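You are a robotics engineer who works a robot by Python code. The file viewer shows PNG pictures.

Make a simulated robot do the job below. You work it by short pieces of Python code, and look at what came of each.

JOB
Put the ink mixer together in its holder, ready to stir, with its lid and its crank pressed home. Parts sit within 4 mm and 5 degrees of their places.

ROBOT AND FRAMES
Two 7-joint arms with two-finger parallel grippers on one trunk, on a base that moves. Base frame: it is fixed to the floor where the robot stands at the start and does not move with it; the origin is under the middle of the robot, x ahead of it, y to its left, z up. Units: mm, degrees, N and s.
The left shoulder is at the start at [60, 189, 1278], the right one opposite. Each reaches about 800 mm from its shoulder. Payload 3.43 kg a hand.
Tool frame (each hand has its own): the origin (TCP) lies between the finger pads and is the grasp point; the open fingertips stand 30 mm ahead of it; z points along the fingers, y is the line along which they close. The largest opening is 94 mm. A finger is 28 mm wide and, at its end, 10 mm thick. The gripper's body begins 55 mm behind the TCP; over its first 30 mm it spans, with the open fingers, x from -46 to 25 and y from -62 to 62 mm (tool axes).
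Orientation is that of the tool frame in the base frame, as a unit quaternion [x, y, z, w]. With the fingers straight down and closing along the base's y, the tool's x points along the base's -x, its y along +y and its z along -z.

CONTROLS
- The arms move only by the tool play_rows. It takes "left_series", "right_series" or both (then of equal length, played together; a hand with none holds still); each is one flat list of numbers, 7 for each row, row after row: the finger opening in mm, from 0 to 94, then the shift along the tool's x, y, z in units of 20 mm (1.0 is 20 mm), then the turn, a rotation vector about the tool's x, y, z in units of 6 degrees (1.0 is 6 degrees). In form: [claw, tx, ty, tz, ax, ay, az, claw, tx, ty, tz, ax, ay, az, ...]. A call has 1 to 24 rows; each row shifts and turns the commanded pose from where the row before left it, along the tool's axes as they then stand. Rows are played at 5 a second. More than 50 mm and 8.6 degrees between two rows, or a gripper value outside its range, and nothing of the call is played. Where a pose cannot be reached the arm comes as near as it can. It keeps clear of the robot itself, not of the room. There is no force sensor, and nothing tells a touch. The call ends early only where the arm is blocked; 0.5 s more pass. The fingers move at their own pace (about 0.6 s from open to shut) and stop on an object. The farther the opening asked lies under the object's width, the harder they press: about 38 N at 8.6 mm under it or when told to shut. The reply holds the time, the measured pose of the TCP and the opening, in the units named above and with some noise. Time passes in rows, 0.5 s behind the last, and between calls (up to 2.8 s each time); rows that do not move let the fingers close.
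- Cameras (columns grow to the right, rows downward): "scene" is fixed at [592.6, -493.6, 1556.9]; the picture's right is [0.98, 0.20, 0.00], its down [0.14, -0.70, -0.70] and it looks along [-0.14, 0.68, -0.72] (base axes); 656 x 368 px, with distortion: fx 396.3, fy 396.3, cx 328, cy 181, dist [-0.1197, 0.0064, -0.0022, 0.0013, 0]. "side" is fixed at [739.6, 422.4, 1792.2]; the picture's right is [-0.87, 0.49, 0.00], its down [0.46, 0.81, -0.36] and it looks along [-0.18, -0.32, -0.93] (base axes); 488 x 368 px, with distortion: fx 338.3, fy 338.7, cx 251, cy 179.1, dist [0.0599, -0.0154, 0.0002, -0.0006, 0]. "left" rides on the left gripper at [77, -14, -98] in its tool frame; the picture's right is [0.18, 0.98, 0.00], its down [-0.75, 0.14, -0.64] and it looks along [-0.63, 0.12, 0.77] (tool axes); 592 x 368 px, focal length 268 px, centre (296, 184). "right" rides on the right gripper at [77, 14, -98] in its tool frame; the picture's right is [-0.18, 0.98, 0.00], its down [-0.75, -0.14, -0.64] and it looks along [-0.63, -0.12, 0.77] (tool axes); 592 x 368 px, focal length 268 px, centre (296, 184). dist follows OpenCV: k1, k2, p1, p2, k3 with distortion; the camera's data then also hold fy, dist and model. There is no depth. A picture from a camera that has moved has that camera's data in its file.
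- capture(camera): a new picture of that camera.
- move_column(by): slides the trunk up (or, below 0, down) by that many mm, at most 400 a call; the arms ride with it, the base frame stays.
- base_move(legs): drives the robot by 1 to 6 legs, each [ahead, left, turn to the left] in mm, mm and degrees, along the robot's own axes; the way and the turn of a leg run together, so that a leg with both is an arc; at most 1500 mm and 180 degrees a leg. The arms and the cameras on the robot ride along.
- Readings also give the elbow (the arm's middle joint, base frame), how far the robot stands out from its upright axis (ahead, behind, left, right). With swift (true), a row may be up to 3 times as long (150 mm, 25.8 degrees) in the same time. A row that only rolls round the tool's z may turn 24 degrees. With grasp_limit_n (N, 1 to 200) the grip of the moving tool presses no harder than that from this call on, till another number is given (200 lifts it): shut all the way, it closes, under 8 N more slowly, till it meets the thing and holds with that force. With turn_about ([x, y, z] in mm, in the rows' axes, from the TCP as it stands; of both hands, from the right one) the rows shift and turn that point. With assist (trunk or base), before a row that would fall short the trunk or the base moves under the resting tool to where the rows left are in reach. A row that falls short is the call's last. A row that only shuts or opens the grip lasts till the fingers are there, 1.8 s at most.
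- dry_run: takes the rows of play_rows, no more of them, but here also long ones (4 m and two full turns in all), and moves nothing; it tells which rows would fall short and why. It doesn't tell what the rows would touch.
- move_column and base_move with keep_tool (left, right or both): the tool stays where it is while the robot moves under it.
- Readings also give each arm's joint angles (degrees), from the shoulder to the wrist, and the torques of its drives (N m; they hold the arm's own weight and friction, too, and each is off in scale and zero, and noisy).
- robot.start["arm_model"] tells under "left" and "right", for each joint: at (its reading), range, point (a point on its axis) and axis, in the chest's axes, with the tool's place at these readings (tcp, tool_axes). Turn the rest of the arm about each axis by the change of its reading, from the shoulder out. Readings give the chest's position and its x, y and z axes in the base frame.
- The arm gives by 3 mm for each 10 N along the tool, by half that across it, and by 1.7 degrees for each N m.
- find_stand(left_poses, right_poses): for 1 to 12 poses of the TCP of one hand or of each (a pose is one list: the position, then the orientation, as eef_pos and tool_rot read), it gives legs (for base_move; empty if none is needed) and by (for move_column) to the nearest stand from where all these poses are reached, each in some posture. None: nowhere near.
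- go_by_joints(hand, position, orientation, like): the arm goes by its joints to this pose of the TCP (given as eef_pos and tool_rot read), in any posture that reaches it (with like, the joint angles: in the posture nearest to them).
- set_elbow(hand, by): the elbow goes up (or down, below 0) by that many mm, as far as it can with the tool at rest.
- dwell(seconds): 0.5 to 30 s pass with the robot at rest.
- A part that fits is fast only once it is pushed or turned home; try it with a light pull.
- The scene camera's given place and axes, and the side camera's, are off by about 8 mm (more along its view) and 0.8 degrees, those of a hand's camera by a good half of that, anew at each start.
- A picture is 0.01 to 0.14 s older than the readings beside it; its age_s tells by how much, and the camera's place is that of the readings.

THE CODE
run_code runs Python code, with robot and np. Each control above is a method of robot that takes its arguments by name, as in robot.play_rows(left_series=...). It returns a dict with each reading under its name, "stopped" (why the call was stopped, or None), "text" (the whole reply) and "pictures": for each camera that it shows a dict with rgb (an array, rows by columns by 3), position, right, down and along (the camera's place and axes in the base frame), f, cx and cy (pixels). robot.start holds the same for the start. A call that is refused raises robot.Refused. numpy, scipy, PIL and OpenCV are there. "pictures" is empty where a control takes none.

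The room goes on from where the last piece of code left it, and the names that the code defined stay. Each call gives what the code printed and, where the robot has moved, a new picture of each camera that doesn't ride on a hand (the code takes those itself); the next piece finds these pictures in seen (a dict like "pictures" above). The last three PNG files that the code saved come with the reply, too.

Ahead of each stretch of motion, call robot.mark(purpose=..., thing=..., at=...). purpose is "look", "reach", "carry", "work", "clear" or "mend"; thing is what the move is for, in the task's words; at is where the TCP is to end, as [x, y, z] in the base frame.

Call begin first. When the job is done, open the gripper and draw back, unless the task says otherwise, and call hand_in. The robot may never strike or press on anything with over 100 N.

Request:
begin()

```text
The code runs in /workdir/runs/start0.
time: 0.0
left_eef_pos: [267.7, 481.0, 1063.9]
left_tool_rot: [0.0, 1.0, -0.002, 0.0]
left_gripper_width: 93.9
left_joint angles: [54.6, 23.4, 27.1, 103.6, 0.0, 25.9, -54.5]
left_joint torques: [-0.17, -10.06, -6.19, -1.4, 0.07, -0.06, 0.02]
left_elbow: [179.2, 357.2, 1497.7]
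right_eef_pos: [284.3, -31.6, 1157.3]
right_tool_rot: [0.0, 1.0, -0.002, 0.0]
right_gripper_width: 94.2
right_joint angles: [-34.8, 2.0, 19.6, 125.5, 0.0, 32.8, 34.8]
right_joint torques: [-0.34, -8.29, -9.46, -3.73, 0.04, 0.06, 0.08]
right_elbow: [139.3, -132.8, 1570.4]
trunk travel left (down, up): [-850.0, 140.0]
robot x, y, heading: [4.3, 0.9, -0.1]
stands out: [339.0, 230.0, 543.0, 279.0]
chest position: [0.8, 0.1, 1277.5]
chest axes: [[1.0, 0.0, -0.0007], [0.0, 1.0, -0.0013], [0.0007, 0.0013, 1.0]]
at 0 s; pictures: scene, side
```

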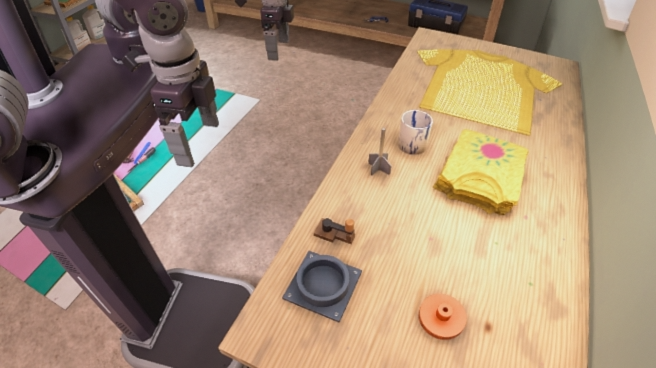

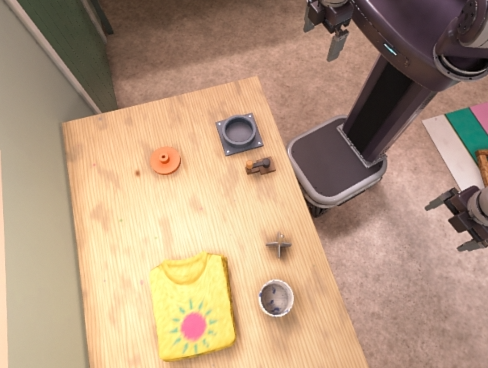

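```python
from PIL import Image
import cv2, json
print(robot.start.keys())
print(robot.start['arm_model'])
P=robot.start['pictures']
for k,v in P.items():
    print(k,{a:b for a,b in v.items() if a!='rgb'})
def up(rgb,box,s,name):
    im=Image.fromarray(rgb).crop(box); im=im.resize((im.width*s,im.height*s),Image.BICUBIC); im.save(name)
up(P['scene']['rgb'],(260,90,500,350),4,'sc.png')
up(P['side']['rgb'],(130,95,320,330),5,'sd.png')
r=robot.capture(camera='right'); r2=robot.capture(camera='left')
print(r['text'])
Image.fromarray(np.vstack([r['pictures']['right']['rgb'],r2['pictures']['left']['rgb']])).save('h.png')
```

```text
dict_keys(['stopped', 'text', 'time', 'left_eef_pos', 'left_tool_rot', 'left_gripper_width', 'left_joint angles', 'left_joint torques', 'left_elbow', 'right_eef_pos', 'right_tool_rot', 'right_gripper_width', 'right_joint angles', 'right_joint torques', 'right_elbow', 'trunk travel left (down, up)', 'robot x, y, heading', 'stands out', 'chest position', 'chest axes', 'pictures', 'arm_model'])
{'left': {'at': [54.57, 23.4, 27.12, 103.57, -0.03, 25.91, -54.54], 'range': [[-129.0, 129.0], [-18.0, 155.0], [-26.0, 95.0], [2.0, 147.0], [-164.0, 164.0], [-115.0, 55.0], [-172.0, 172.0]], 'point': [[59.2, 187.3, -99.3], [59.1, 187.2, 0.7], [95.5, 238.4, 146.5], [179.3, 356.1, 220.9], [219.4, 412.4, 158.3], [266.1, 478.1, -7.1], [266.1, 478.2, -77.1]], 'axis': [[-0.0007, -0.0013, 1.0], [-0.8148, 0.5798, 0.0002], [-0.8148, 0.5798, 0.0002], [-0.8148, 0.5798, 0.0002], [-0.254, -0.3572, 0.8989], [-0.8145, 0.5801, 0.0004], [-0.0005, -0.0014, 1.0]], 'slides': [False, False, False, False, False, False, False], 'tcp': [266.2, 478.4, -212.1], 'tool_axes': [[-1.0, 0.0001, -0.0005], [0.0001, 1.0, 0.0014], [0.0005, 0.0014, -1.0]]}, 'right': {'at': [-34.8, 2.05, 19.64, 125.46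, 0.01, 32.84, 34.79], 'range': [[-129.0, 129.0], [-18.0, 155.0], [-26.0, 95.0], [2.0, 147.0], [-164.0, 164.0], [-115.0, 55.0], [-172.0, 172.0]], 'point': [[59.2, -190.3, -99.8], [59.1, -190.5, 0.2], [63.6, -187.4, 158.9], [138.2, -135.7, 293.7], [200.7, -92.2, 239.9], [282.7, -35.1, 85.5], [282.8, -35.0, 15.5]], 'axis': [[0.0007, 0.0013, -1.0], [-0.5708, 0.8211, 0.0006], [-0.5708, 0.8211, 0.0006], [-0.5708, 0.8211, 0.0006], [0.4459, 0.3106, -0.8394], [-0.5706, 0.8212, 0.0008], [0.0006, 0.0014, -1.0]], 'slides': [False, False, False, False, False, False, False], 'tcp': [282.8, -34.8, -119.5], 'tool_axes': [[-1.0, 0.0, -0.0006], [0.0, 1.0, 0.0014], [0.0006, 0.0014, -1.0]]}}
scene {'position': array([ 592.6, -493.6, 1556.9]), 'right': array([0.9799, 0.1995, 0.    ]), 'down': array([ 0.1434, -0.7043, -0.6953]), 'along': array([-0.1387,  0.6813, -0.7187]), 'f': 396.3, 'cx': 328.0, 'cy': 181.0, 'fy': 396.3, 'dist': array([-0.1197,  0.0064, -0.0022,  0.0013,  0.    ]), 'model': 'radial', 'age_s': 0.068}
right {'position': array([ 208.2,  -16.6, 1255.3]), 'right': array([ 1.828e-01,  9.832e-01, -8.000e-04]), 'down': array([ 0.7554, -0.1399,  0.6401]), 'along': array([ 0.6292, -0.1176, -0.7683]), 'f': 268.1, 'cx': 296.0, 'cy': 184.0, 'age_s': 0.038}
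left {'position': array([ 190.8,  467.8, 1161.5]), 'right': array([-0.1851,  0.9827, -0.0011]), 'down': array([0.7541, 0.1428, 0.6411]), 'along': array([ 0.6302,  0.1178, -0.7675]), 'f': 268.1, 'cx': 296.0, 'cy': 184.0, 'age_s': 0.041}
side {'position': array([ 739.6,  422.4, 1792.2]), 'right': array([-0.8716,  0.4902,  0.    ]), 'down': array([ 0.4567,  0.8119, -0.3636]), 'along': array([-0.1782, -0.3169, -0.9316]), 'f': 338.3, 'cx': 251.0, 'cy': 179.1, 'fy': 338.7, 'dist': array([ 0.0599, -0.0154,  0.0002, -0.0006,  0.    ]), 'model': 'radial', 'age_s': 0.096}
taken
at 0 s; pictures: sc.png, sd.png, h.png
```

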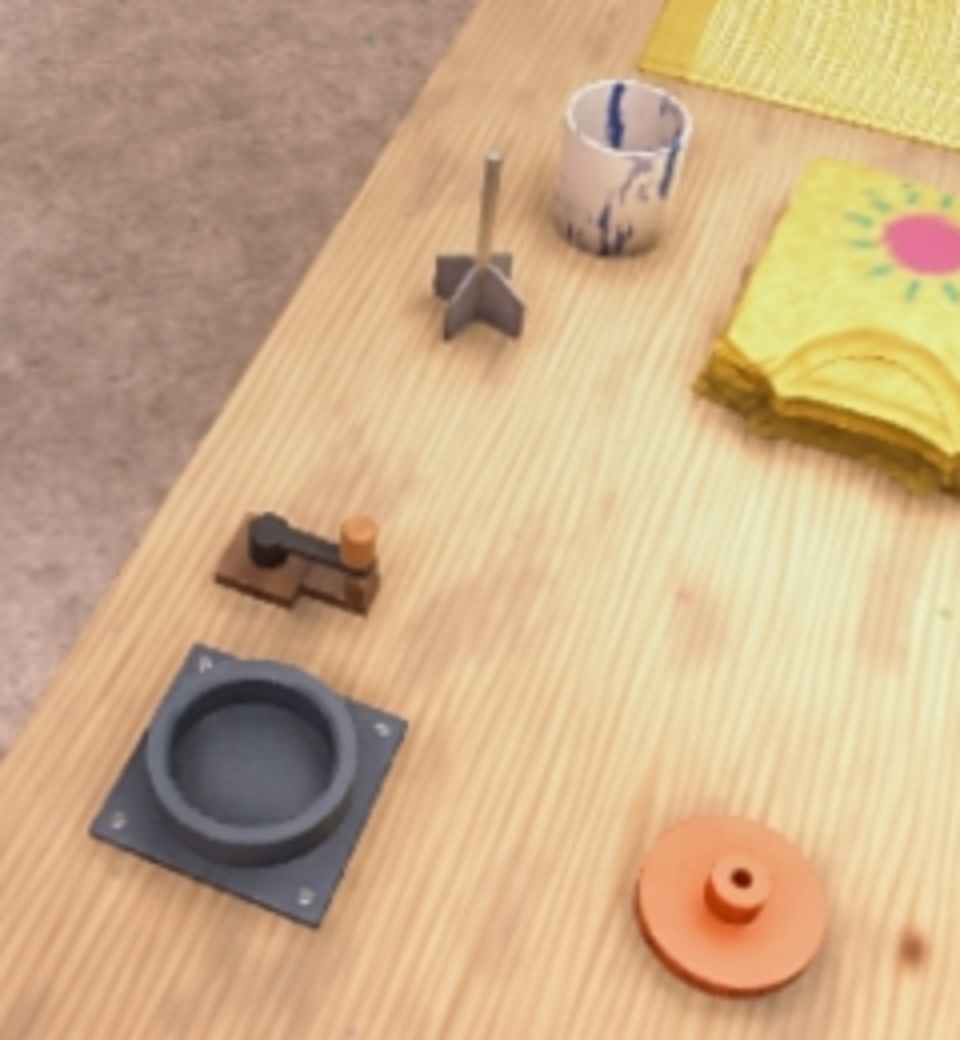

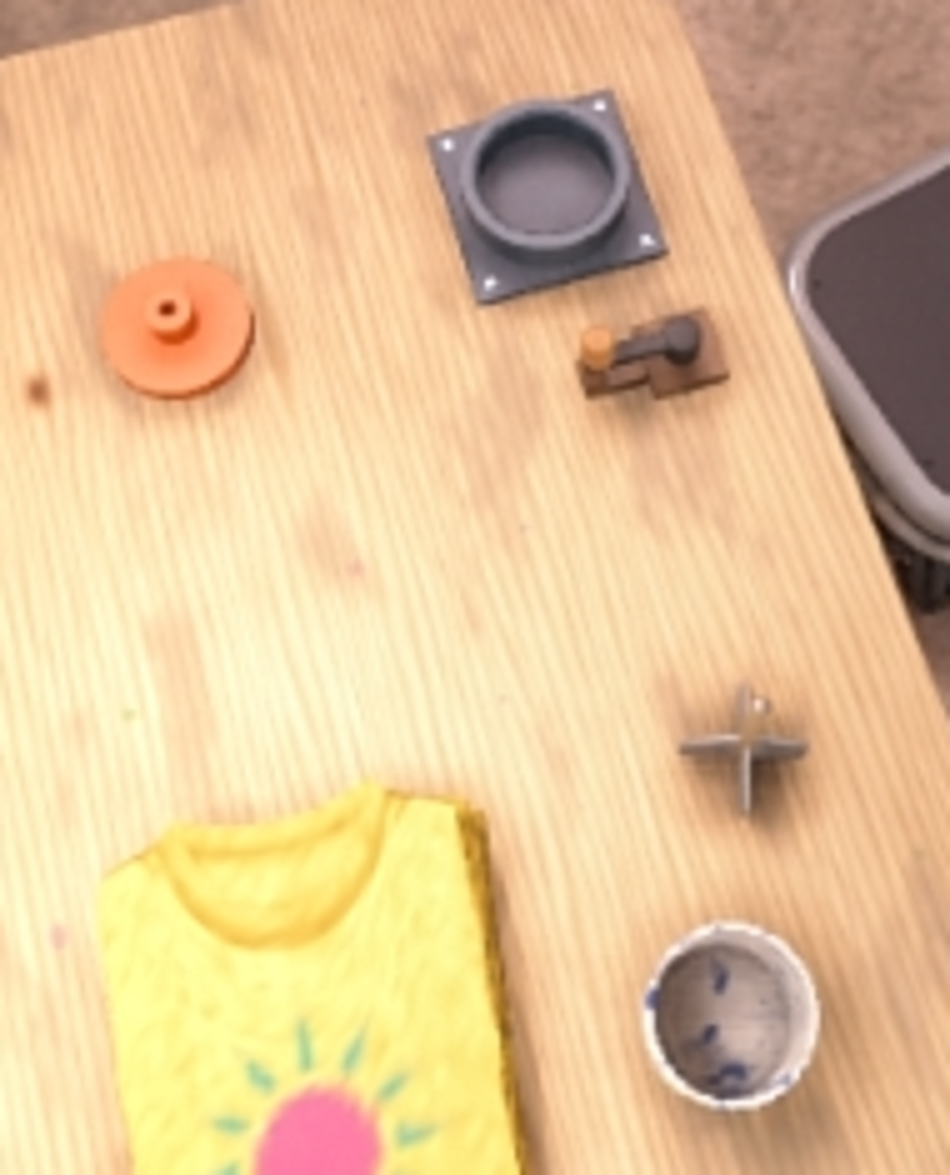

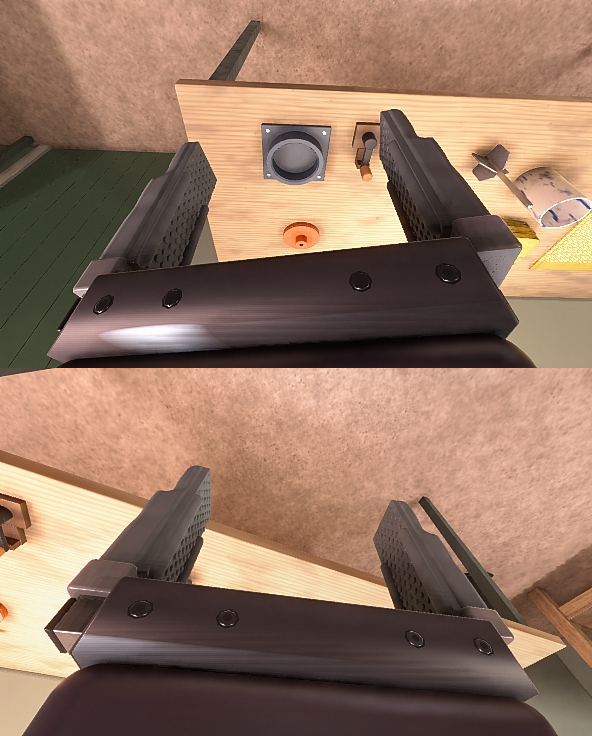

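```python
from scipy.spatial.transform import Rotation as Rot
from scipy.optimize import least_squares
np.set_printoptions(precision=2,suppress=True)
def Rc(c): return np.array([c['right'],c['down'],c['along']],float)
def Kd(c):
    return np.array([[c['f'],0,c['cx']],[0,c.get('fy',c['f']),c['cy']],[0,0,1.]]), np.array(c.get('dist',np.zeros(5)),float)
def ray(c,uv):
    K,d=Kd(c); p=cv2.undistortPoints(np.array([[uv]],float),K,d)[0,0]
    v=Rc(c).T@np.array([p[0],p[1],1]); return np.array(c['position'],float), v/np.linalg.norm(v)
def proj(c,X):
    K,d=Kd(c); X=np.atleast_2d(np.array(X,float)); Y=(X-c['position'])@Rc(c).T
    return cv2.projectPoints(Y,np.zeros(3),np.zeros(3),K,d)[0][:,0]
def tri(*obs):
    A=np.zeros((3,3));b=np.zeros(3);rs=[ray(c,uv) for c,uv in obs]
    for o,v in rs:
        M=np.eye(3)-np.outer(v,v);A+=M;b+=M@o
    X=np.linalg.solve(A,b)
    return X,[round(float(np.linalg.norm(np.cross(X-o,v))),1) for o,v in rs]
def onz(c,uv,z):
    o,v=ray(c,uv); return o+v*(z-o[2])/v[2]
SC=P['scene'];SD=P['side'];R0=r['pictures']['right']
sc=lambda x,y:(260+(x+.5)/4-.5,90+(y+.5)/4-.5)
sd=lambda x,y:(130+(x+.5)/5-.5,95+(y+.5)/5-.5)
pts={'s1':((205,664),(647,240)),'s2':((382,729),(489,284)),'s3':((305,896),(447,145)),'s4':((118,821),(600,105)),
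'lidhole':((741,878),(167,308)),'shafttop':((494,157),(760,705)),'cuprim':((629,116),(731,1015)),'knob':((359,528),(596,342)),'hub':((269,526),(683,330)),
'holder rim':((252,752),(545,173)),'knot':((911,946),(38,390)),'pink':((684,596),(354,570))}
for k,(a,b) in pts.items(): print(k,*tri((SC,sc(*a)),(SD,sd(*b))))
up(R0['rgb'],(250,100,400,260),6,'h.png')
up(R0['rgb'],(450,120,592,250),6,'h2.png')
```

```text
s1 [459.52 -14.45 799.69] [4.1, 4.1]
s2 [564.57 -36.5  800.03] [4.7, 4.7]
s3 [ 541.21 -141.33  800.45] [4.3, 4.3]
s4 [ 436.6  -119.14  799.3 ] [3.8, 3.8]
lidhole [ 753.43 -105.33  830.09] [4.0, 4.0]
shafttop [577.24 303.67 932.28] [5.5, 5.5]
cuprim [663.49 423.73 889.86] [5.3, 5.3]
knob [535.03  55.17 855.58] [5.5, 5.5]
hub [480.12  65.1  831.79] [4.1, 4.1]
holder rim [500.26 -78.35 824.28] [3.9, 3.9]
knot [ 848.02 -110.65  796.43] [3.9, 3.9]
pink [726.32  91.79 793.05] [4.6, 4.6]
at 0 s; pictures: h.png, h2.png
```

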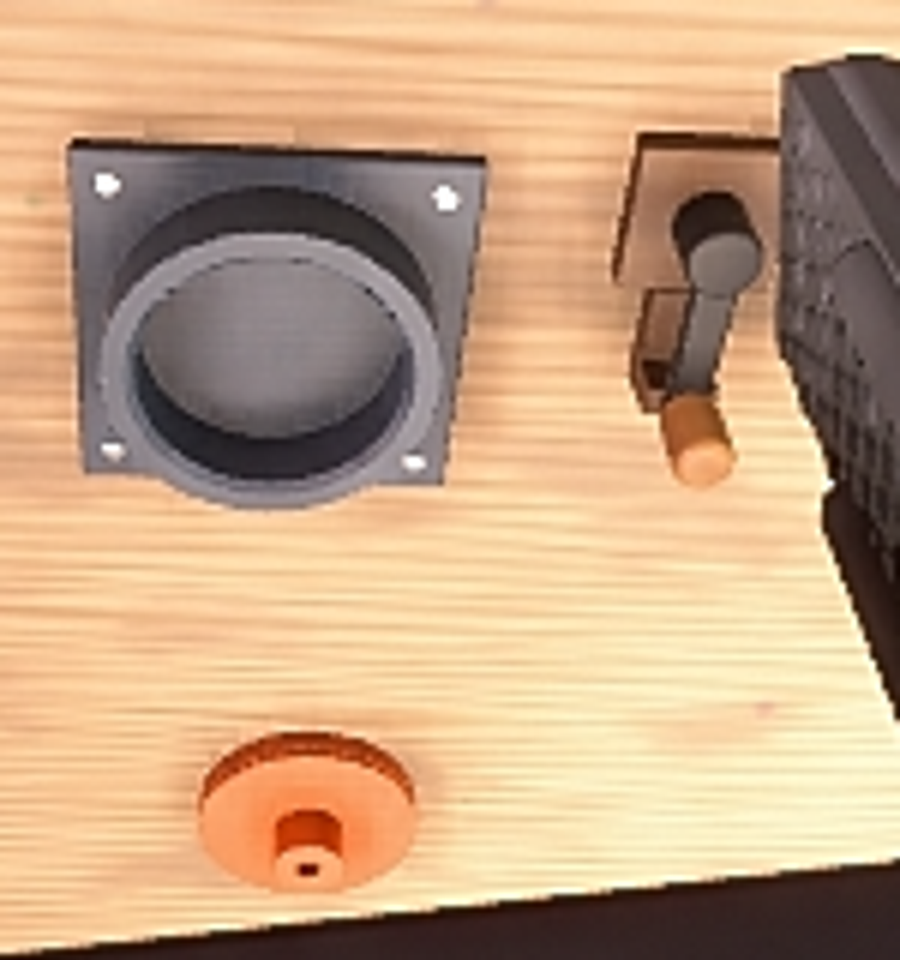

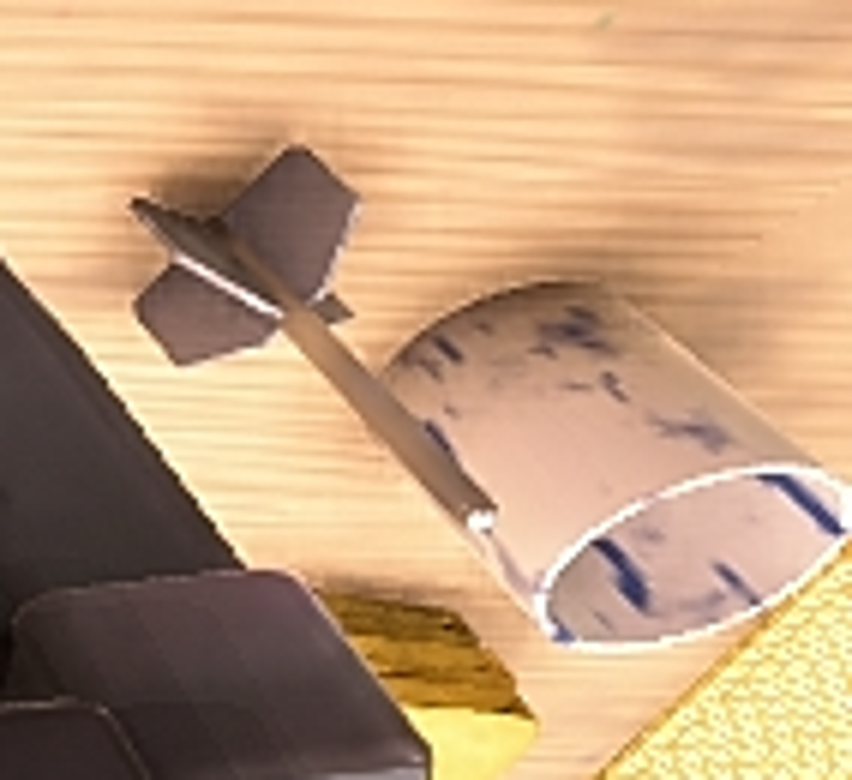

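```python
h1=lambda x,y:(250+(x+.5)/6-.5,100+(y+.5)/6-.5)
h2=lambda x,y:(450+(x+.5)/6-.5,120+(y+.5)/6-.5)
hp={'s1':h1(446,197),'s2':h1(413,461),'s3':h1(112,449),'s4':h1(107,184),'lidhole':h1(308,869),'shafttop':h2(482,519),'knob':h1(701,462),'hub':h1(724,262),'pink':h1(765,710)}
for k in hp:
    a,b=pts[k]
    print(k,*tri((SC,sc(*a)),(SD,sd(*b)),(R0,hp[k])), '|',*tri((SC,sc(*a)),(R0,hp[k])),'|',*tri((SD,sd(*b)),(R0,hp[k])))
def circ(c,uvs,z):
    Q=np.array([onz(c,uv,z)[:2] for uv in uvs])
    s=least_squares(lambda p:np.linalg.norm(Q-p[:2],axis=1)-p[2],[*Q.mean(0),30]); return s.x[:2],round(2*s.x[2],1),round(float(np.std(s.fun)),2)
print('cup',circ(SD,[sd(644,1015),sd(819,1015),sd(731,921),sd(731,1110)],889))
print('cup',circ(SC,[sc(567,113),sc(691,119),sc(627,78),sc(631,155)],889))
print('holder out',circ(R0,[h1(101,380),h1(441,380),h1(275,232),h1(272,510)],824))
print('holder in',circ(R0,[h1(126,370),h1(415,375),h1(275,258),h1(272,484)],824))
print('lid',circ(SD,[sd(100,325),sd(250,325),sd(175,255),sd(175,394)],808))
print('lid',circ(SC,[sc(640,897),sc(827,903),sc(725,812),sc(740,985)],808))
print('lid boss',circ(SC,[sc(712,882),sc(770,882),sc(741,854),sc(741,908)],830))
print('hub',circ(R0,[h1(688,262),h1(762,262),h1(724,231),h1(724,296)],832))
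print('paddle',[onz(SD,sd(*p),812) for p in [(682,749),(808,748),(746,815),(745,686)]])
```

```text
s1 [461.04 -13.08 802.59] [5.6, 3.5, 3.3] | [458.58 -13.59 805.79] [4.0, 4.0] | [464.18 -11.76 802.86] [1.3, 1.3]
s2 [565.36 -35.83 802.13] [5.5, 4.3, 1.9] | [561.65 -36.53 806.06] [2.8, 2.8] | [569.12 -35.61 800.54] [0.9, 0.9]
s3 [ 541.76 -140.6   801.46] [4.8, 4.0, 1.4] | [ 538.7  -140.34  804.26] [2.4, 2.4] | [ 545.13 -141.18  799.13] [1.0, 1.0]
s4 [ 438.07 -117.49  801.32] [5.3, 3.1, 3.3] | [ 436.11 -117.18  803.3 ] [4.0, 4.0] | [ 440.9  -116.29  801.48] [1.4, 1.4]
lidhole [ 753.49 -105.46  830.84] [4.2, 3.9, 0.5] | [ 749.28 -105.8   833.75] [1.1, 1.1] | [ 757.27 -106.6   828.73] [0.4, 0.4]
shafttop [578.96 302.48 938.1 ] [7.6, 5.1, 3.9] | [572.59 293.78 945.59] [3.4, 3.4] | [583.84 304.53 939.33] [0.4, 0.4]
knob [536.26  55.32 858.81] [6.6, 5.0, 2.3] | [531.63  52.76 864.61] [3.0, 3.0] | [540.77  56.14 857.31] [0.5, 0.5]
hub [481.1   66.39 834.15] [5.1, 3.8, 2.9] | [478.28  65.62 837.25] [3.4, 3.4] | [484.15  67.56 834.17] [1.8, 1.8]
pink [726.76  91.45 795.85] [5.5, 4.2, 1.8] | [721.4   88.72 800.97] [2.1, 2.1] | [730.8   91.77 794.8 ] [0.2, 0.2]
cup (array([668.11, 422.54]), np.float64(88.0), 0.15)
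cup (array([658.37, 426.88]), np.float64(88.1), 0.66)
holder out (array([508.08, -75.21]), np.float64(111.1), 0.15)
holder in (array([506.76, -75.12]), np.float64(92.2), 1.12)
lid (array([ 757.58, -106.02]), np.float64(96.0), 0.68)
lid (array([ 750.48, -103.61]), np.float64(95.4), 0.14)
lid boss (array([ 749.39, -106.3 ]), np.float64(29.3), 0.08)
hub (array([485.16,  69.6 ]), np.float64(22.9), 0.17)
paddle [array([613.41, 286.32, 812.  ]), array([549.71, 321.35, 812.  ]), array([600.49, 336.27, 812.  ]), array([562.75, 272.73, 812.  ])]
at 0 s; pictures: none, as the robot has not moved
```

```python
L0=r2['pictures']['left']
print('edge',[onz(SC,p,797) for p in [(219,348),(418,28)]],[onz(SD,p,795) for p in [(257,76),(366,366),(63,123)]])
print('leg foot',onz(R0,(256,22),0), 'leg2',onz(L0,(424,499-368),0))
print('base',[onz(SD,p,200) for p in [(288,150),(318,207),(385,172),(345,118)]],[onz(SC,p,200) for p in [(255,290),(175,268),(122,345)]])
def Rdown(yaw): return Rot.from_euler('z',yaw,degrees=True)*Rot.from_quat([0,1,0,0])
def pose(p,yaw): return list(map(float,p))+list(Rdown(yaw).as_quat())
lp=[pose((667,423,880),0),pose((667,423,980),0),pose((582,304,900),0),pose((505,-77,1060),0),pose((505,-77,880),0),pose((484,67,835),-11)]
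rp=[pose((756,-106,835),0),pose((756,-106,950),0),pose((505,-77,1020),0),pose((505,-77,930),0)]
f=robot.find_stand(left_poses=lp,right_poses=rp); print(f)
f=robot.find_stand(left_poses=lp+rp); print(f)
AM=robot.start['arm_model']
def fk(hand,q):
    m=AM[hand];T=np.eye(4);pts_=[]
    for i in range(7):
        a=np.array(m['axis'][i]);a=a/np.linalg.norm(a);p=np.array(m['point'][i])
        pts_.append(T[:3,:3]@p+T[:3,3])
        Ri=Rot.from_rotvec(a*np.radians(q[i]-m['at'][i])).as_matrix();Ti=np.eye(4);Ti[:3,:3]=Ri;Ti[:3,3]=p-Ri@p;T=T@Ti
    return T[:3,:3]@np.array(m['tcp'])+T[:3,3],T[:3,:3]@np.array(m['tool_axes']).T,np.array(pts_)
def ik(hand,p,R,base,dz=0):
    Rb=Rot.from_euler('z',base[2],degrees=True).as_matrix();o=np.array([base[0],base[1],1277.5+dz])
    pc=Rb.T@(np.array(p)-o);Rt=Rb.T@R.as_matrix();m=AM[hand];lo,hi=np.array(m['range']).T
    def res(q):
        a,b,_=fk(hand,q);return np.r_[a-pc,200*Rot.from_matrix(Rt.T@b).as_rotvec(),1e-3*(q-m['at'])]
    s=least_squares(res,m['at'],bounds=(lo,hi));return np.round(s.x),round(float(np.linalg.norm(s.fun[:6])),1)
for base,dz in [((190,80,0),-60),((190,100,-12),-60)]:
    print(base,dz)
    for h,ps in (('left',lp),('right',rp)):
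        for p in ps: print(h,p[:3],*ik(h,p[:3],Rot.from_quat(p[3:]),base,dz))
```

```text
edge [array([ 328.38, -258.47,  797.  ]), array([ 647.5, 1225.5,  797. ])] [array([ 336.67, -250.21,  795.  ]), array([543.53, 674.27, 795.  ]), array([ 994.43, -396.45,  795.  ])]
leg foot [ 366.31 -211.97    0.  ] leg2 [ 700.63 1193.11    0.  ]
base [array([ 186.74, -166.5 ,  200.  ]), array([221.45, 168.47, 200.  ]), array([-173.89,  179.08,  200.  ]), array([-180.98, -178.69,  200.  ])] [array([173.45, 170.8 , 200.  ]), array([-174.67,  192.57,  200.  ]), array([-225.81, -151.13,  200.  ])]
{'stopped': None, 'text': 'legs: None\nby: None', 'legs': None, 'by': None, 'pictures': {}}
{'stopped': None, 'text': 'legs: [[150.0, 75.0, 0.0], [0.0, 0.0, -60.0]]\nby: -100.0', 'legs': [[150.0, 75.0, 0.0], [0.0, 0.0, -60.0]], 'by': -100.0, 'pictures': {}}
(190, 80, 0) -60
left [667.0, 423.0, 880.0] [ 20.  55.  22.  76.   0.  27. -21.] 0.0
left [667.0, 423.0, 980.0] [ 20.  41.  20.  83.   0.  36. -21.] 0.0
left [582.0, 304.0, 900.0] [ 6. 36. 35. 99.  0. 10. -7.] 0.0
left [505.0, -77.0, 1060.0] [-53.  29.  18.  89.   0.  43.  53.] 0.0
left [505.0, -77.0, 880.0] [-53.  52.  24.  80.   0.  24.  53.] 0.0
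left [484.0, 67.0, 835.0] [-40.  45.  40.  95.  42.   0. -13.] 0.0
right [756.0, -106.0, 835.0] [-0. 77.  6. 59. -0. 37.  1.] 0.0
right [756.0, -106.0, 950.0] [-0. 59.  8. 70. -0. 43.  1.] 0.0
right [505.0, -77.0, 1020.0] [ -7.  10.  29. 126.  -0.  15.   8.] 0.0
right [505.0, -77.0, 930.0] [ -7.  29.  31. 122.   2.  -2.   5.] 0.0
(190, 100, -12) -60
left [667.0, 423.0, 880.0] [ 34.  49.  27.  84.   0.  20. -22.] 0.0
left [667.0, 423.0, 980.0] [ 34.  35.  24.  91.   0.  30. -22.] 0.0
left [582.0, 304.0, 900.0] [ 18.  33.  37. 107.   1.   3.  -7.] 0.0
left [505.0, -77.0, 1060.0] [-46.  26.  19.  94.   0.  41.  58.] 0.0
left [505.0, -77.0, 880.0] [-46.  50.  26.  84.   0.  21.  58.] 0.0
left [484.0, 67.0, 835.0] [-34.  35.  56.  89.  45.   0. -10.] 0.0
right [756.0, -106.0, 835.0] [-11.  90.  -2.  42.  -0.  50.  -1.] 0.0
right [756.0, -106.0, 950.0] [-11.  70.   1.  56.  -0.  53.  -1.] 0.0
right [505.0, -77.0, 1020.0] [-16.  15.  26. 119.  -0.  20.   4.] 0.0
right [505.0, -77.0, 930.0] [-16.  29.  33. 112.  -1.   6.   5.] 0.0
at 0 s; pictures: scene, side
```

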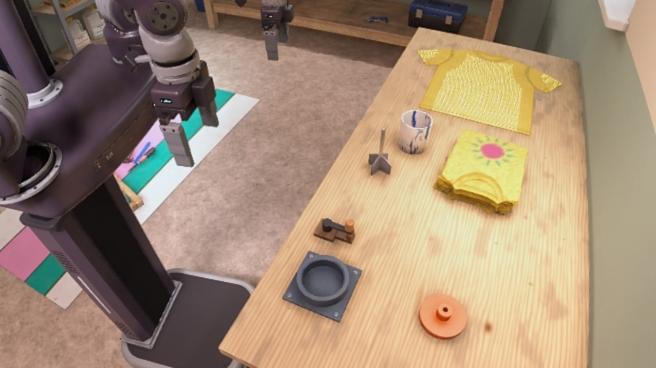

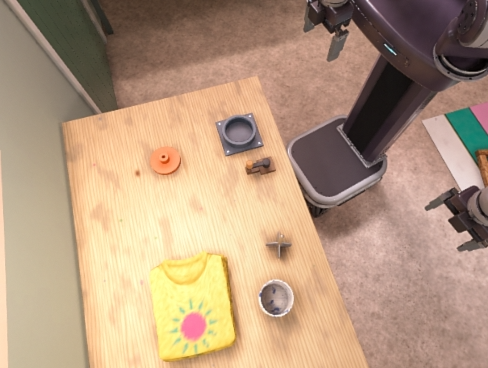

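```python
for base,dz in [((200,60,0),0),((185,60,0),0),((185,60,0),-40)]:
    print(base,dz)
    for h,ps in (('left',lp),('right',rp)):
        for p in ps: print(h,p[:3],*ik(h,p[:3],Rot.from_quat(p[3:]),base,dz))
from scipy.spatial.transform import Slerp
CMD={};GR={'left':94.,'right':94.};LAST=robot.start
def sync(rd,hands=('left','right')):
    for h in hands: CMD[h]=(np.array(rd[h+'_eef_pos'],float),Rot.from_quat(rd[h+'_tool_rot']))
def curve(p0,wps,rad):
    W=[np.array(p0,float)]+[np.array(w,float) for w in wps];out=[W[0]]
    for i in range(1,len(W)-1):
        a,b,c=W[i-1],W[i],W[i+1];la,lc=np.linalg.norm(b-a),np.linalg.norm(c-b)
        ra=min(rad,la*(0.5 if i>1 else .9));rc=min(rad,lc*(0.5 if i<len(W)-2 else .9))
        s,e=b+(a-b)*ra/la,b+(c-b)*rc/lc
        out+=[(1-t)**2*s+2*t*(1-t)*b+t*t*e for t in np.linspace(0,1,16)]
    out.append(W[-1]);out=np.array(out);d=np.r_[0,np.cumsum(np.linalg.norm(np.diff(out,axis=0),axis=1))]
    return out,d
def prof(n):
    v=np.minimum(1,np.minimum(np.arange(1,n+1),np.arange(n,0,-1))/3.);return np.cumsum(v)/v.sum()
def nrows(h,wps,R=None,step=42,rad=40):
    _,d=curve(CMD[h][0],wps,rad);ang=0 if R is None else np.degrees((CMD[h][1].inv()*R).magnitude())
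    for n in range(1,60):
        m=np.diff(np.r_[0,prof(n)]).max()
        if m*d[-1]<=step and m*ang<=7.5: return n
def plan(h,wps,R=None,g=None,n=None,step=42,rad=40,gspan=(0,1),rspan=(0,1)):
    p,R0_=CMD[h];R=R0_ if R is None else R;g0=GR[h];g=g0 if g is None else g
    n=n or nrows(h,wps,R,step,rad);C,d=curve(p,wps,rad);sl=Slerp([0,1],Rot.concatenate([R0_,R]));rows=[];Rp=R0_
    for s in prof(n):
        q=np.array([np.interp(s*d[-1],d,C[:,k]) for k in range(3)]) if d[-1]>0 else p
        Rn=sl(float(np.clip((s-rspan[0])/(rspan[1]-rspan[0]),0,1)))
        gg=g0+(g-g0)*float(np.clip((s-gspan[0])/(gspan[1]-gspan[0]),0,1))
        rows+=[float(gg),*map(float,Rp.inv().apply(q-p)/20),*map(float,np.degrees((Rp.inv()*Rn).as_rotvec())/6)];p,Rp=q,Rn
    return rows,(p,Rp),g
def tilt(R): return np.degrees(np.arccos(np.clip(-R.as_matrix()[2,2],-1,1)))
def show(rd,hands=('left','right')):
    print('t',rd['time'],'stopped',rd['stopped'],'chest',rd.get('chest position'))
    for h in hands:
        R=Rot.from_quat(rd[h+'_tool_rot']);p=np.array(rd[h+'_eef_pos'])
        print(h,p,'meas-cmd',p-CMD[h][0],'rot',(R*Rdown(0).inv()).as_rotvec(degrees=True),'g',rd[h+'_gripper_width'],'q',rd[h+'_joint angles'],'tq',rd[h+'_joint torques'])
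def play(left=None,right=None,dry=False,**kw):
    global LAST
    pl={k:v for k,v in (('left',left),('right',right)) if v is not None}
    args={k+'_series':v[0] for k,v in pl.items()}
    if dry:
        print(robot.dry_run(**args)['text']);return
    rd=robot.play_rows(**args,**kw);LAST=rd
    for k,v in pl.items(): CMD[k]=v[1];GR[k]=v[2]
    show(rd,tuple(pl));return rd
def hold(h,g,n=1): return [float(g),0,0,0,0,0,0]*n,CMD[h],g
VIEWS={}
def snap(name,cam,n=6):
    cs=[robot.capture(camera=cam)['pictures'][cam] for _ in range(n)]
    c=dict(cs[-1]);c['rgb']=np.mean([x['rgb'].astype(float) for x in cs],0).round().astype(np.uint8)
    for k in ('position','right','down','along'): c[k]=np.mean([x[k] for x in cs],0)
    c['cam']=cam;c['sd']=np.std([x['position'] for x in cs],0);VIEWS[name]=c;return c
c=snap('R0','right');print(c['sd'],c['position']);c=snap('L0','left');print(c['sd'],c['position'])
snap('SC0','scene');snap('SD0','side');
```

```text
(200, 60, 0) 0
left [667.0, 423.0, 880.0] [ 23.  65.  21.  70.   0.  23. -23.] 0.0
left [667.0, 423.0, 980.0] [ 23.  49.  22.  80.   0.  30. -23.] 0.0
left [582.0, 304.0, 900.0] [ 10.  47.  35.  95.   1.   3. -11.] 0.0
left [505.0, -77.0, 1060.0] [-53.  32.  23.  93.   0.  32.  53.] 0.0
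left [505.0, -77.0, 880.0] [-53.  60.  26.  78.   0.  16.  53.] 0.0
left [484.0, 67.0, 835.0] [-39.  45.  63.  73.  41.   0. -14.] 0.0
right [756.0, -106.0, 835.0] [-3. 88.  5. 53. -0. 34.  3.] 0.0
right [756.0, -106.0, 950.0] [-3. 66.  9. 68. -0. 37.  3.] 0.0
right [505.0, -77.0, 1020.0] [-12.  19.  36. 122.  -1.   4.  13.] 0.0
right [505.0, -77.0, 930.0] [-12.  35.  43. 110.   0.  -8.  12.] 0.0
(185, 60, 0) 0
left [667.0, 423.0, 880.0] [ 23.  68.  19.  67.   0.  26. -23.] 0.0
left [667.0, 423.0, 980.0] [ 23.  51.  20.  77.   0.  32. -23.] 0.0
left [582.0, 304.0, 900.0] [ 10.  48.  35.  91.   1.   6. -10.] 0.0
left [505.0, -77.0, 1060.0] [-51.  33.  22.  91.   0.  33.  51.] 0.0
left [505.0, -77.0, 880.0] [-51.  61.  25.  76.   0.  18.  51.] 0.0
left [484.0, 67.0, 835.0] [-37.  49.  55.  76.  40.   0. -14.] 0.0
right [756.0, -106.0, 835.0] [-3. 92.  1. 47. -0. 39.  3.] 0.0
right [756.0, -106.0, 950.0] [-3. 69.  7. 64. -0. 40.  3.] 0.0
right [505.0, -77.0, 1020.0] [-12.  20.  34. 120.  -1.   6.  12.] 0.0
right [505.0, -77.0, 930.0] [-12.  37.  40. 109.   1.  -5.  11.] 0.0
(185, 60, 0) -40
left [667.0, 423.0, 880.0] [ 23.  61.  20.  71.   0.  28. -23.] 0.0
left [667.0, 423.0, 980.0] [ 23.  46.  19.  79.   0.  36. -23.] 0.0
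left [582.0, 304.0, 900.0] [ 10.  41.  35.  96.   0.   9. -10.] 0.0
left [505.0, -77.0, 1060.0] [-51.  29.  20.  92.   0.  39.  51.] 0.0
left [505.0, -77.0, 880.0] [-51.  54.  26.  80.   0.  20.  51.] 0.0
left [484.0, 67.0, 835.0] [-37.  43.  50.  87.  40.   0. -14.] 0.0
right [756.0, -106.0, 835.0] [-3. 83.  4. 55. -0. 38.  3.] 0.0
right [756.0, -106.0, 950.0] [-3. 63.  7. 67. -0. 43.  3.] 0.0
right [505.0, -77.0, 1020.0] [-12.  14.  31. 123.  -0.  13.  12.] 0.0
right [505.0, -77.0, 930.0] [-12.  31.  35. 116.   2.  -2.  10.] 0.0
[0. 0. 0.] [ 208.2  -16.6 1255.3]
[0. 0. 0.] [ 190.8  467.8 1161.5]
at 0 s; pictures: none, as the robot has not moved
```

```python
robot.mark(purpose='reach',thing='cup of the ink mixer',at=[667,423,880])
rd=robot.base_move(legs=[[186,60,0]]);print(rd['text']);sync(rd)
a=snap('L1','left');b=snap('R1','right')
Image.fromarray(np.vstack([a['rgb'],b['rgb']])).resize((1184,1472),Image.BICUBIC).save('h.png')
```

```text
time: 2.2
left_eef_pos: [454.8, 539.8, 1063.1]
left_tool_rot: [0.002, 1.0, -0.001, 0.0]
left_gripper_width: 93.9
left_joint angles: [54.5, 23.4, 27.1, 103.6, -0.1, 26.0, -54.5]
left_joint torques: [0.09, -10.55, -6.22, -1.25, 0.09, -0.14, -0.02]
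left_elbow: [367.9, 418.4, 1497.2]
right_eef_pos: [470.0, 27.5, 1157.6]
right_tool_rot: [0.002, 1.0, -0.001, -0.001]
right_gripper_width: 94.2
right_joint angles: [-34.8, 2.1, 19.6, 125.5, 0.0, 32.9, 34.9]
right_joint torques: [-0.17, -8.46, -9.27, -3.72, 0.03, 0.01, 0.08]
right_elbow: [324.8, -74.7, 1571.4]
trunk travel left (down, up): [-850.0, 140.0]
robot x, y, heading: [183.9, 61.3, -0.1]
stands out: [339.0, 246.0, 543.0, 279.0]
chest position: [187.3, 63.1, 1277.7]
chest axes: [[1.0, -0.0031, -0.0005], [0.0031, 1.0, -0.0013], [0.0005, 0.0013, 1.0]]
at 2 s; pictures: scene, side, h.png
```

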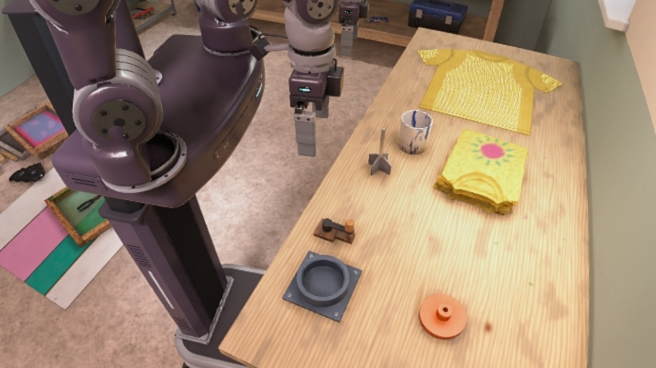

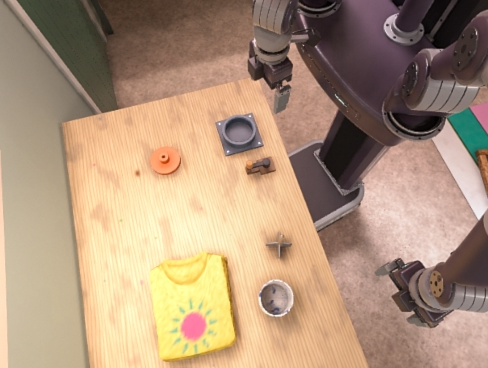

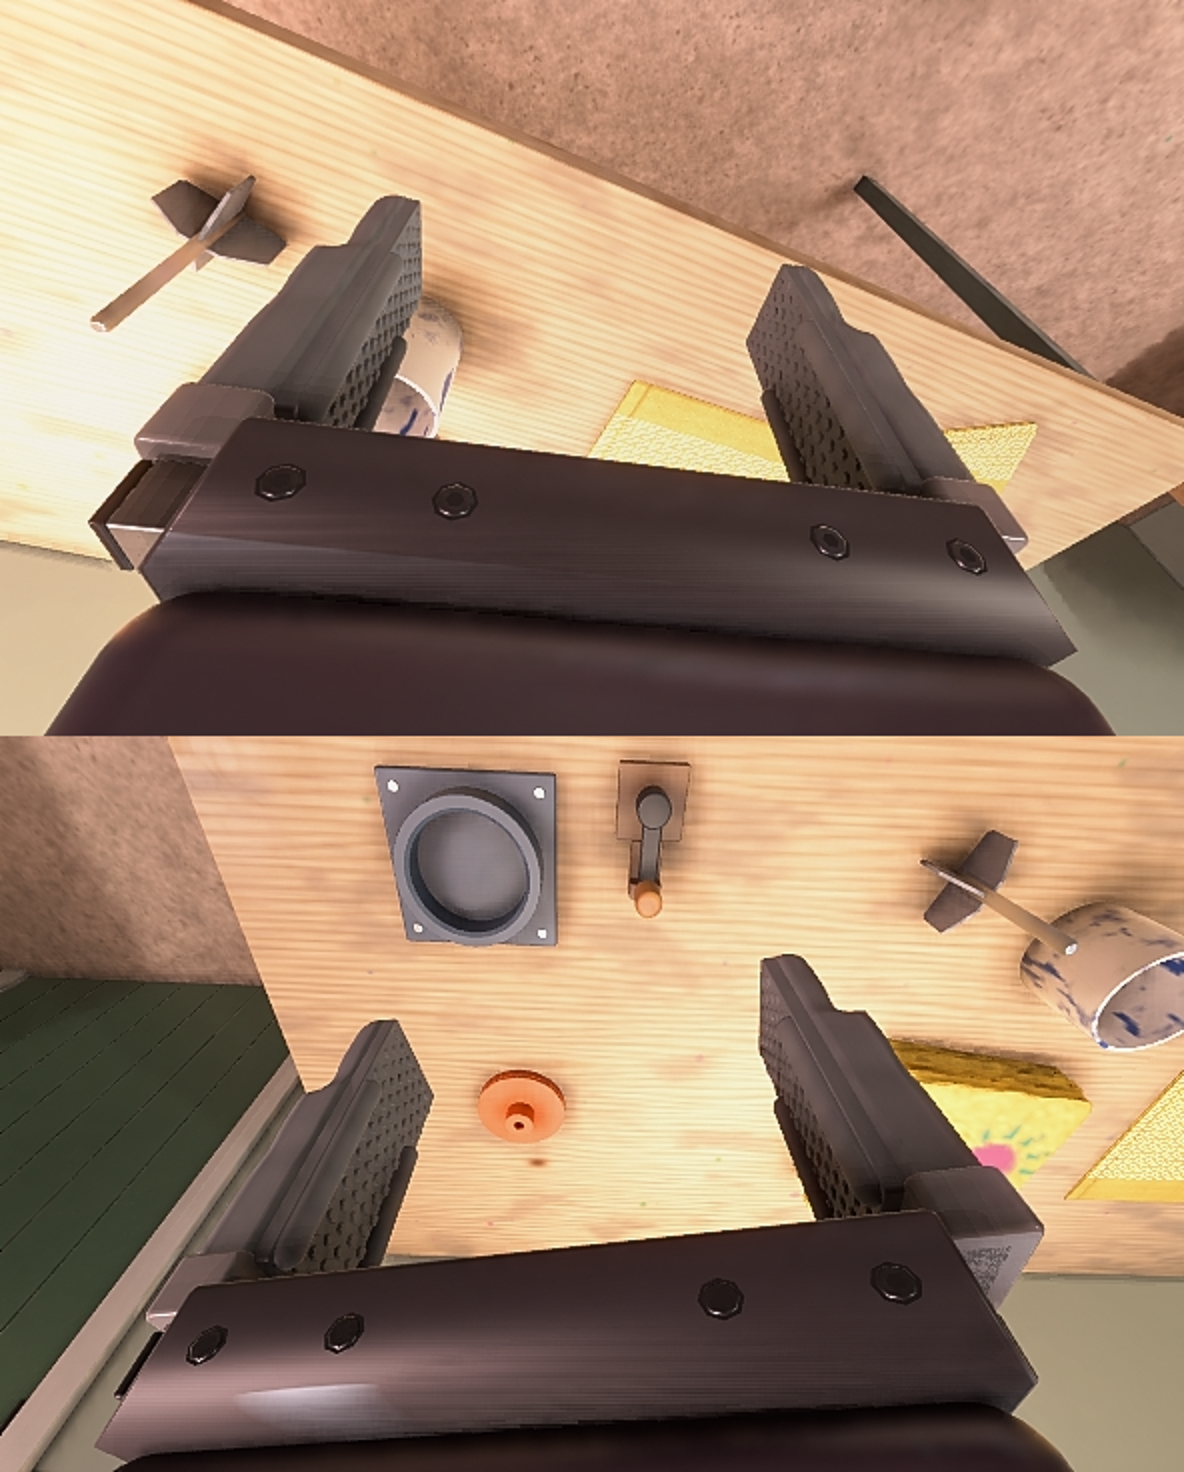

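```python
wl=[(660,426,1010),(665,423,960)];wr=[(545,-130,1150),(470,-360,1120)]
n=max(nrows('left',wl,Rdown(0)),nrows('right',wr,Rdown(70),rad=150));print(n)
A=plan('left',wl,Rdown(0),n=n,rad=60);B=plan('right',wr,Rdown(70),n=n,rad=150)
play(A,B,dry=True)
up(VIEWS['L1']['rgb'],(30,75,160,180),8,'a.png');up(VIEWS['R1']['rgb'],(180,0,360,115),6,'b.png');up(VIEWS['R1']['rgb'],(450,35,592,165),7,'c.png')
```

```text
12
every row is in reach
at 2 s; pictures: scene, side, a.png, b.png, c.png
```

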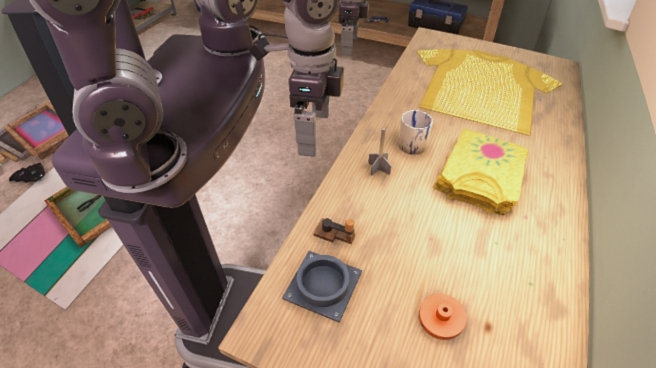

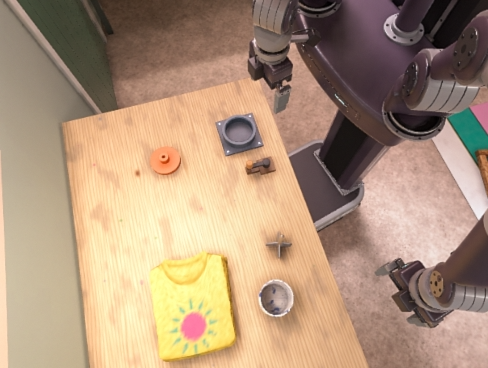

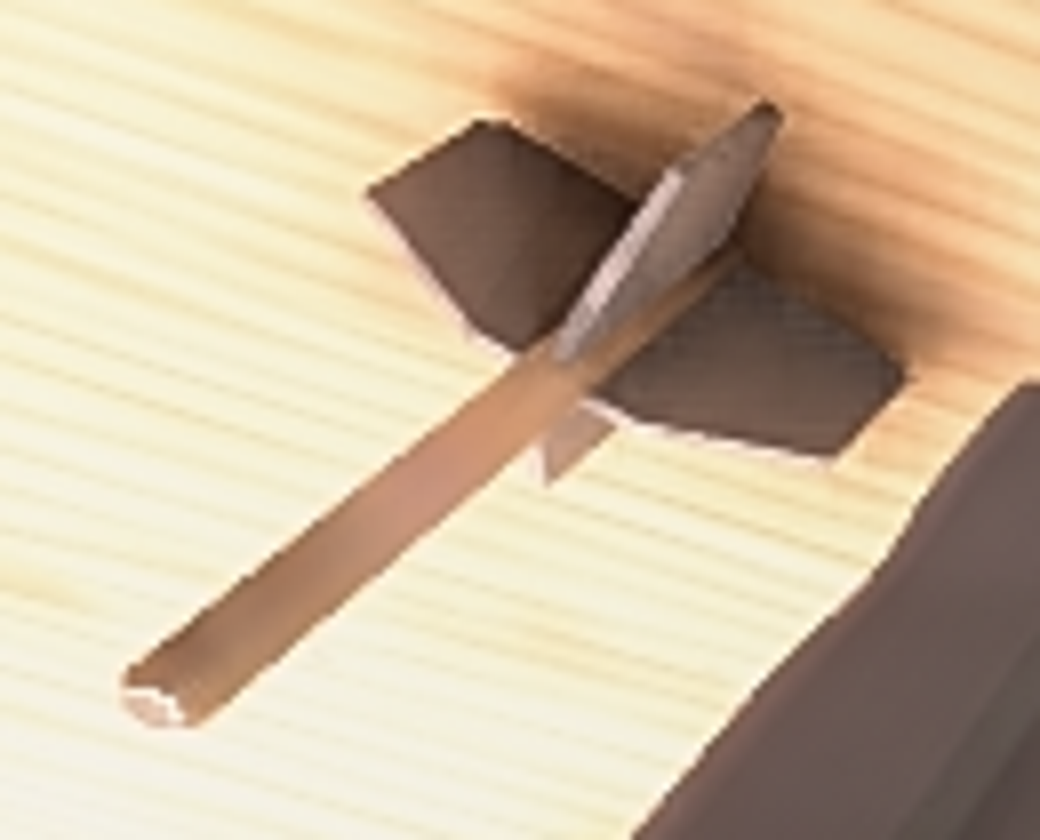

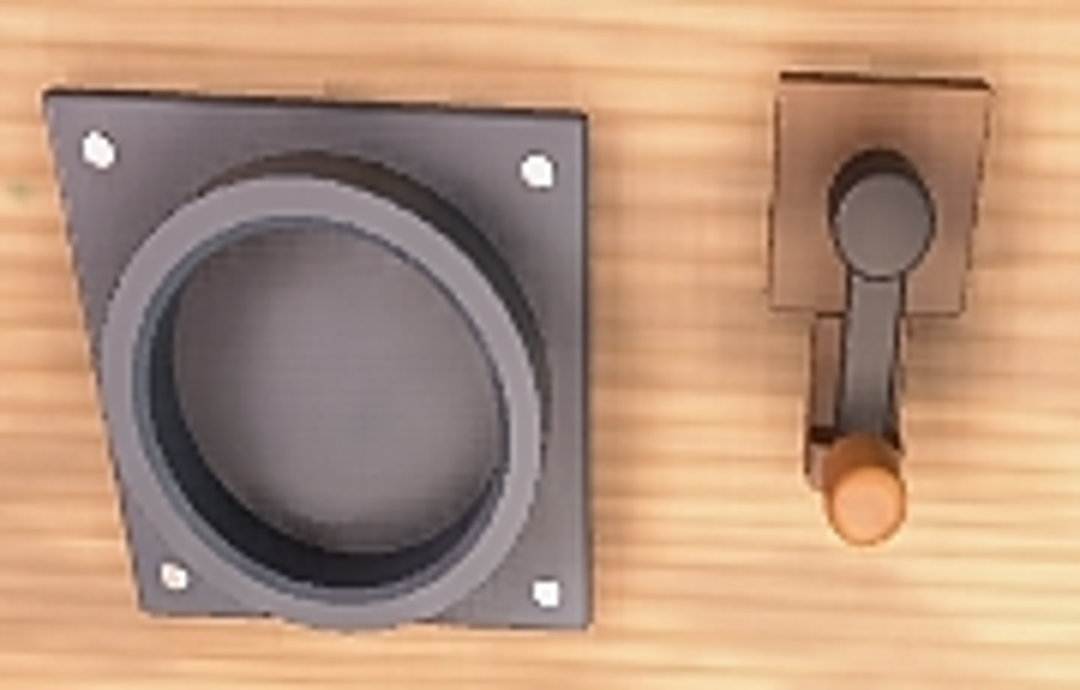

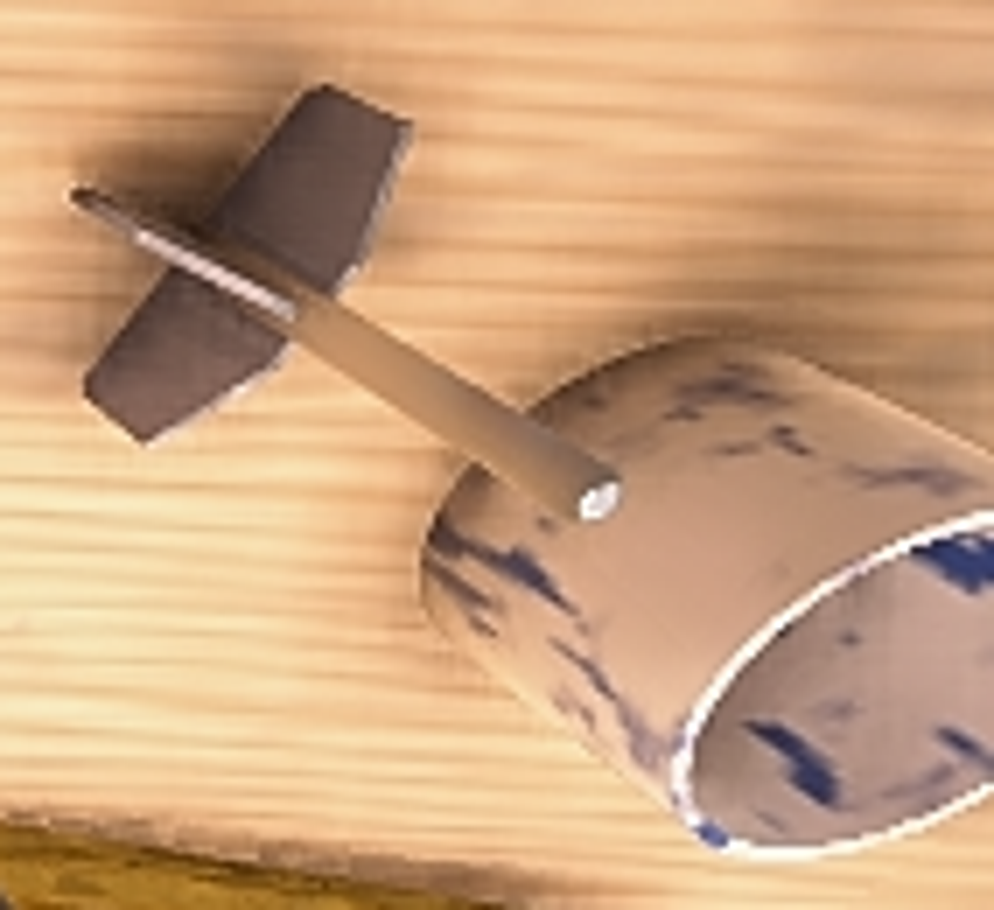

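```python
def cr(x0,y0,s): return lambda x,y:(x0+(x+.5)/s-.5,y0+(y+.5)/s-.5)
OBS=[]
for k,(a_,b_) in pts.items():
    if k not in('cuprim','holder rim'): OBS+=[('SC0',k,sc(*a_)),('SD0',k,sd(*b_))]
for k,v in hp.items(): OBS.append(('R0',k,v))
f=cr(180,0,6)
OBS+=[('R1','s4',f(98,149)),('R1','s1',f(537,171)),('R1','s2',f(546,592)),('R1','s3',f(174,575)),('R1','hub',f(883,224)),('R1','knob',f(866,506)),('R1','shafttop',cr(450,35,7)(599,500)),('L1','shafttop',cr(30,75,8)(153,706))]
robot.mark(purpose='reach',thing='cup of the ink mixer',at=[665,423,880])
play(A,B)
a=snap('L2','left');b=snap('R2','right')
Image.fromarray(a['rgb']).resize((1776,1104),Image.BICUBIC).save('a.png');Image.fromarray(b['rgb']).resize((1184,736),Image.BICUBIC).save('b.png')
```

```text
t 5.8 stopped None chest [188.3, 60.0, 1278.4]
left [665.3 422.7 962.4] meas-cmd [ 0.3 -0.3  2.4] rot [-0.11  0.   -0.23] g 93.9 q [22.8, 52.1, 22.5, 75.5, 0.1, 30.0, -22.9] tq [0.32, -13.55, -7.13, -1.74, 0.06, 0.0, -0.02]
right [ 469.  -362.6 1118.5] meas-cmd [-1.  -2.6 -1.5] rot [-0.12 -0.24 70.21] g 94.2 q [46.3, 13.2, 22.0, 114.7, 0.3, 29.8, -116.9] tq [-0.41, -11.12, -10.64, -3.61, 0.0, 0.07, 0.13]
at 6 s; pictures: scene, side, a.png, b.png
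```

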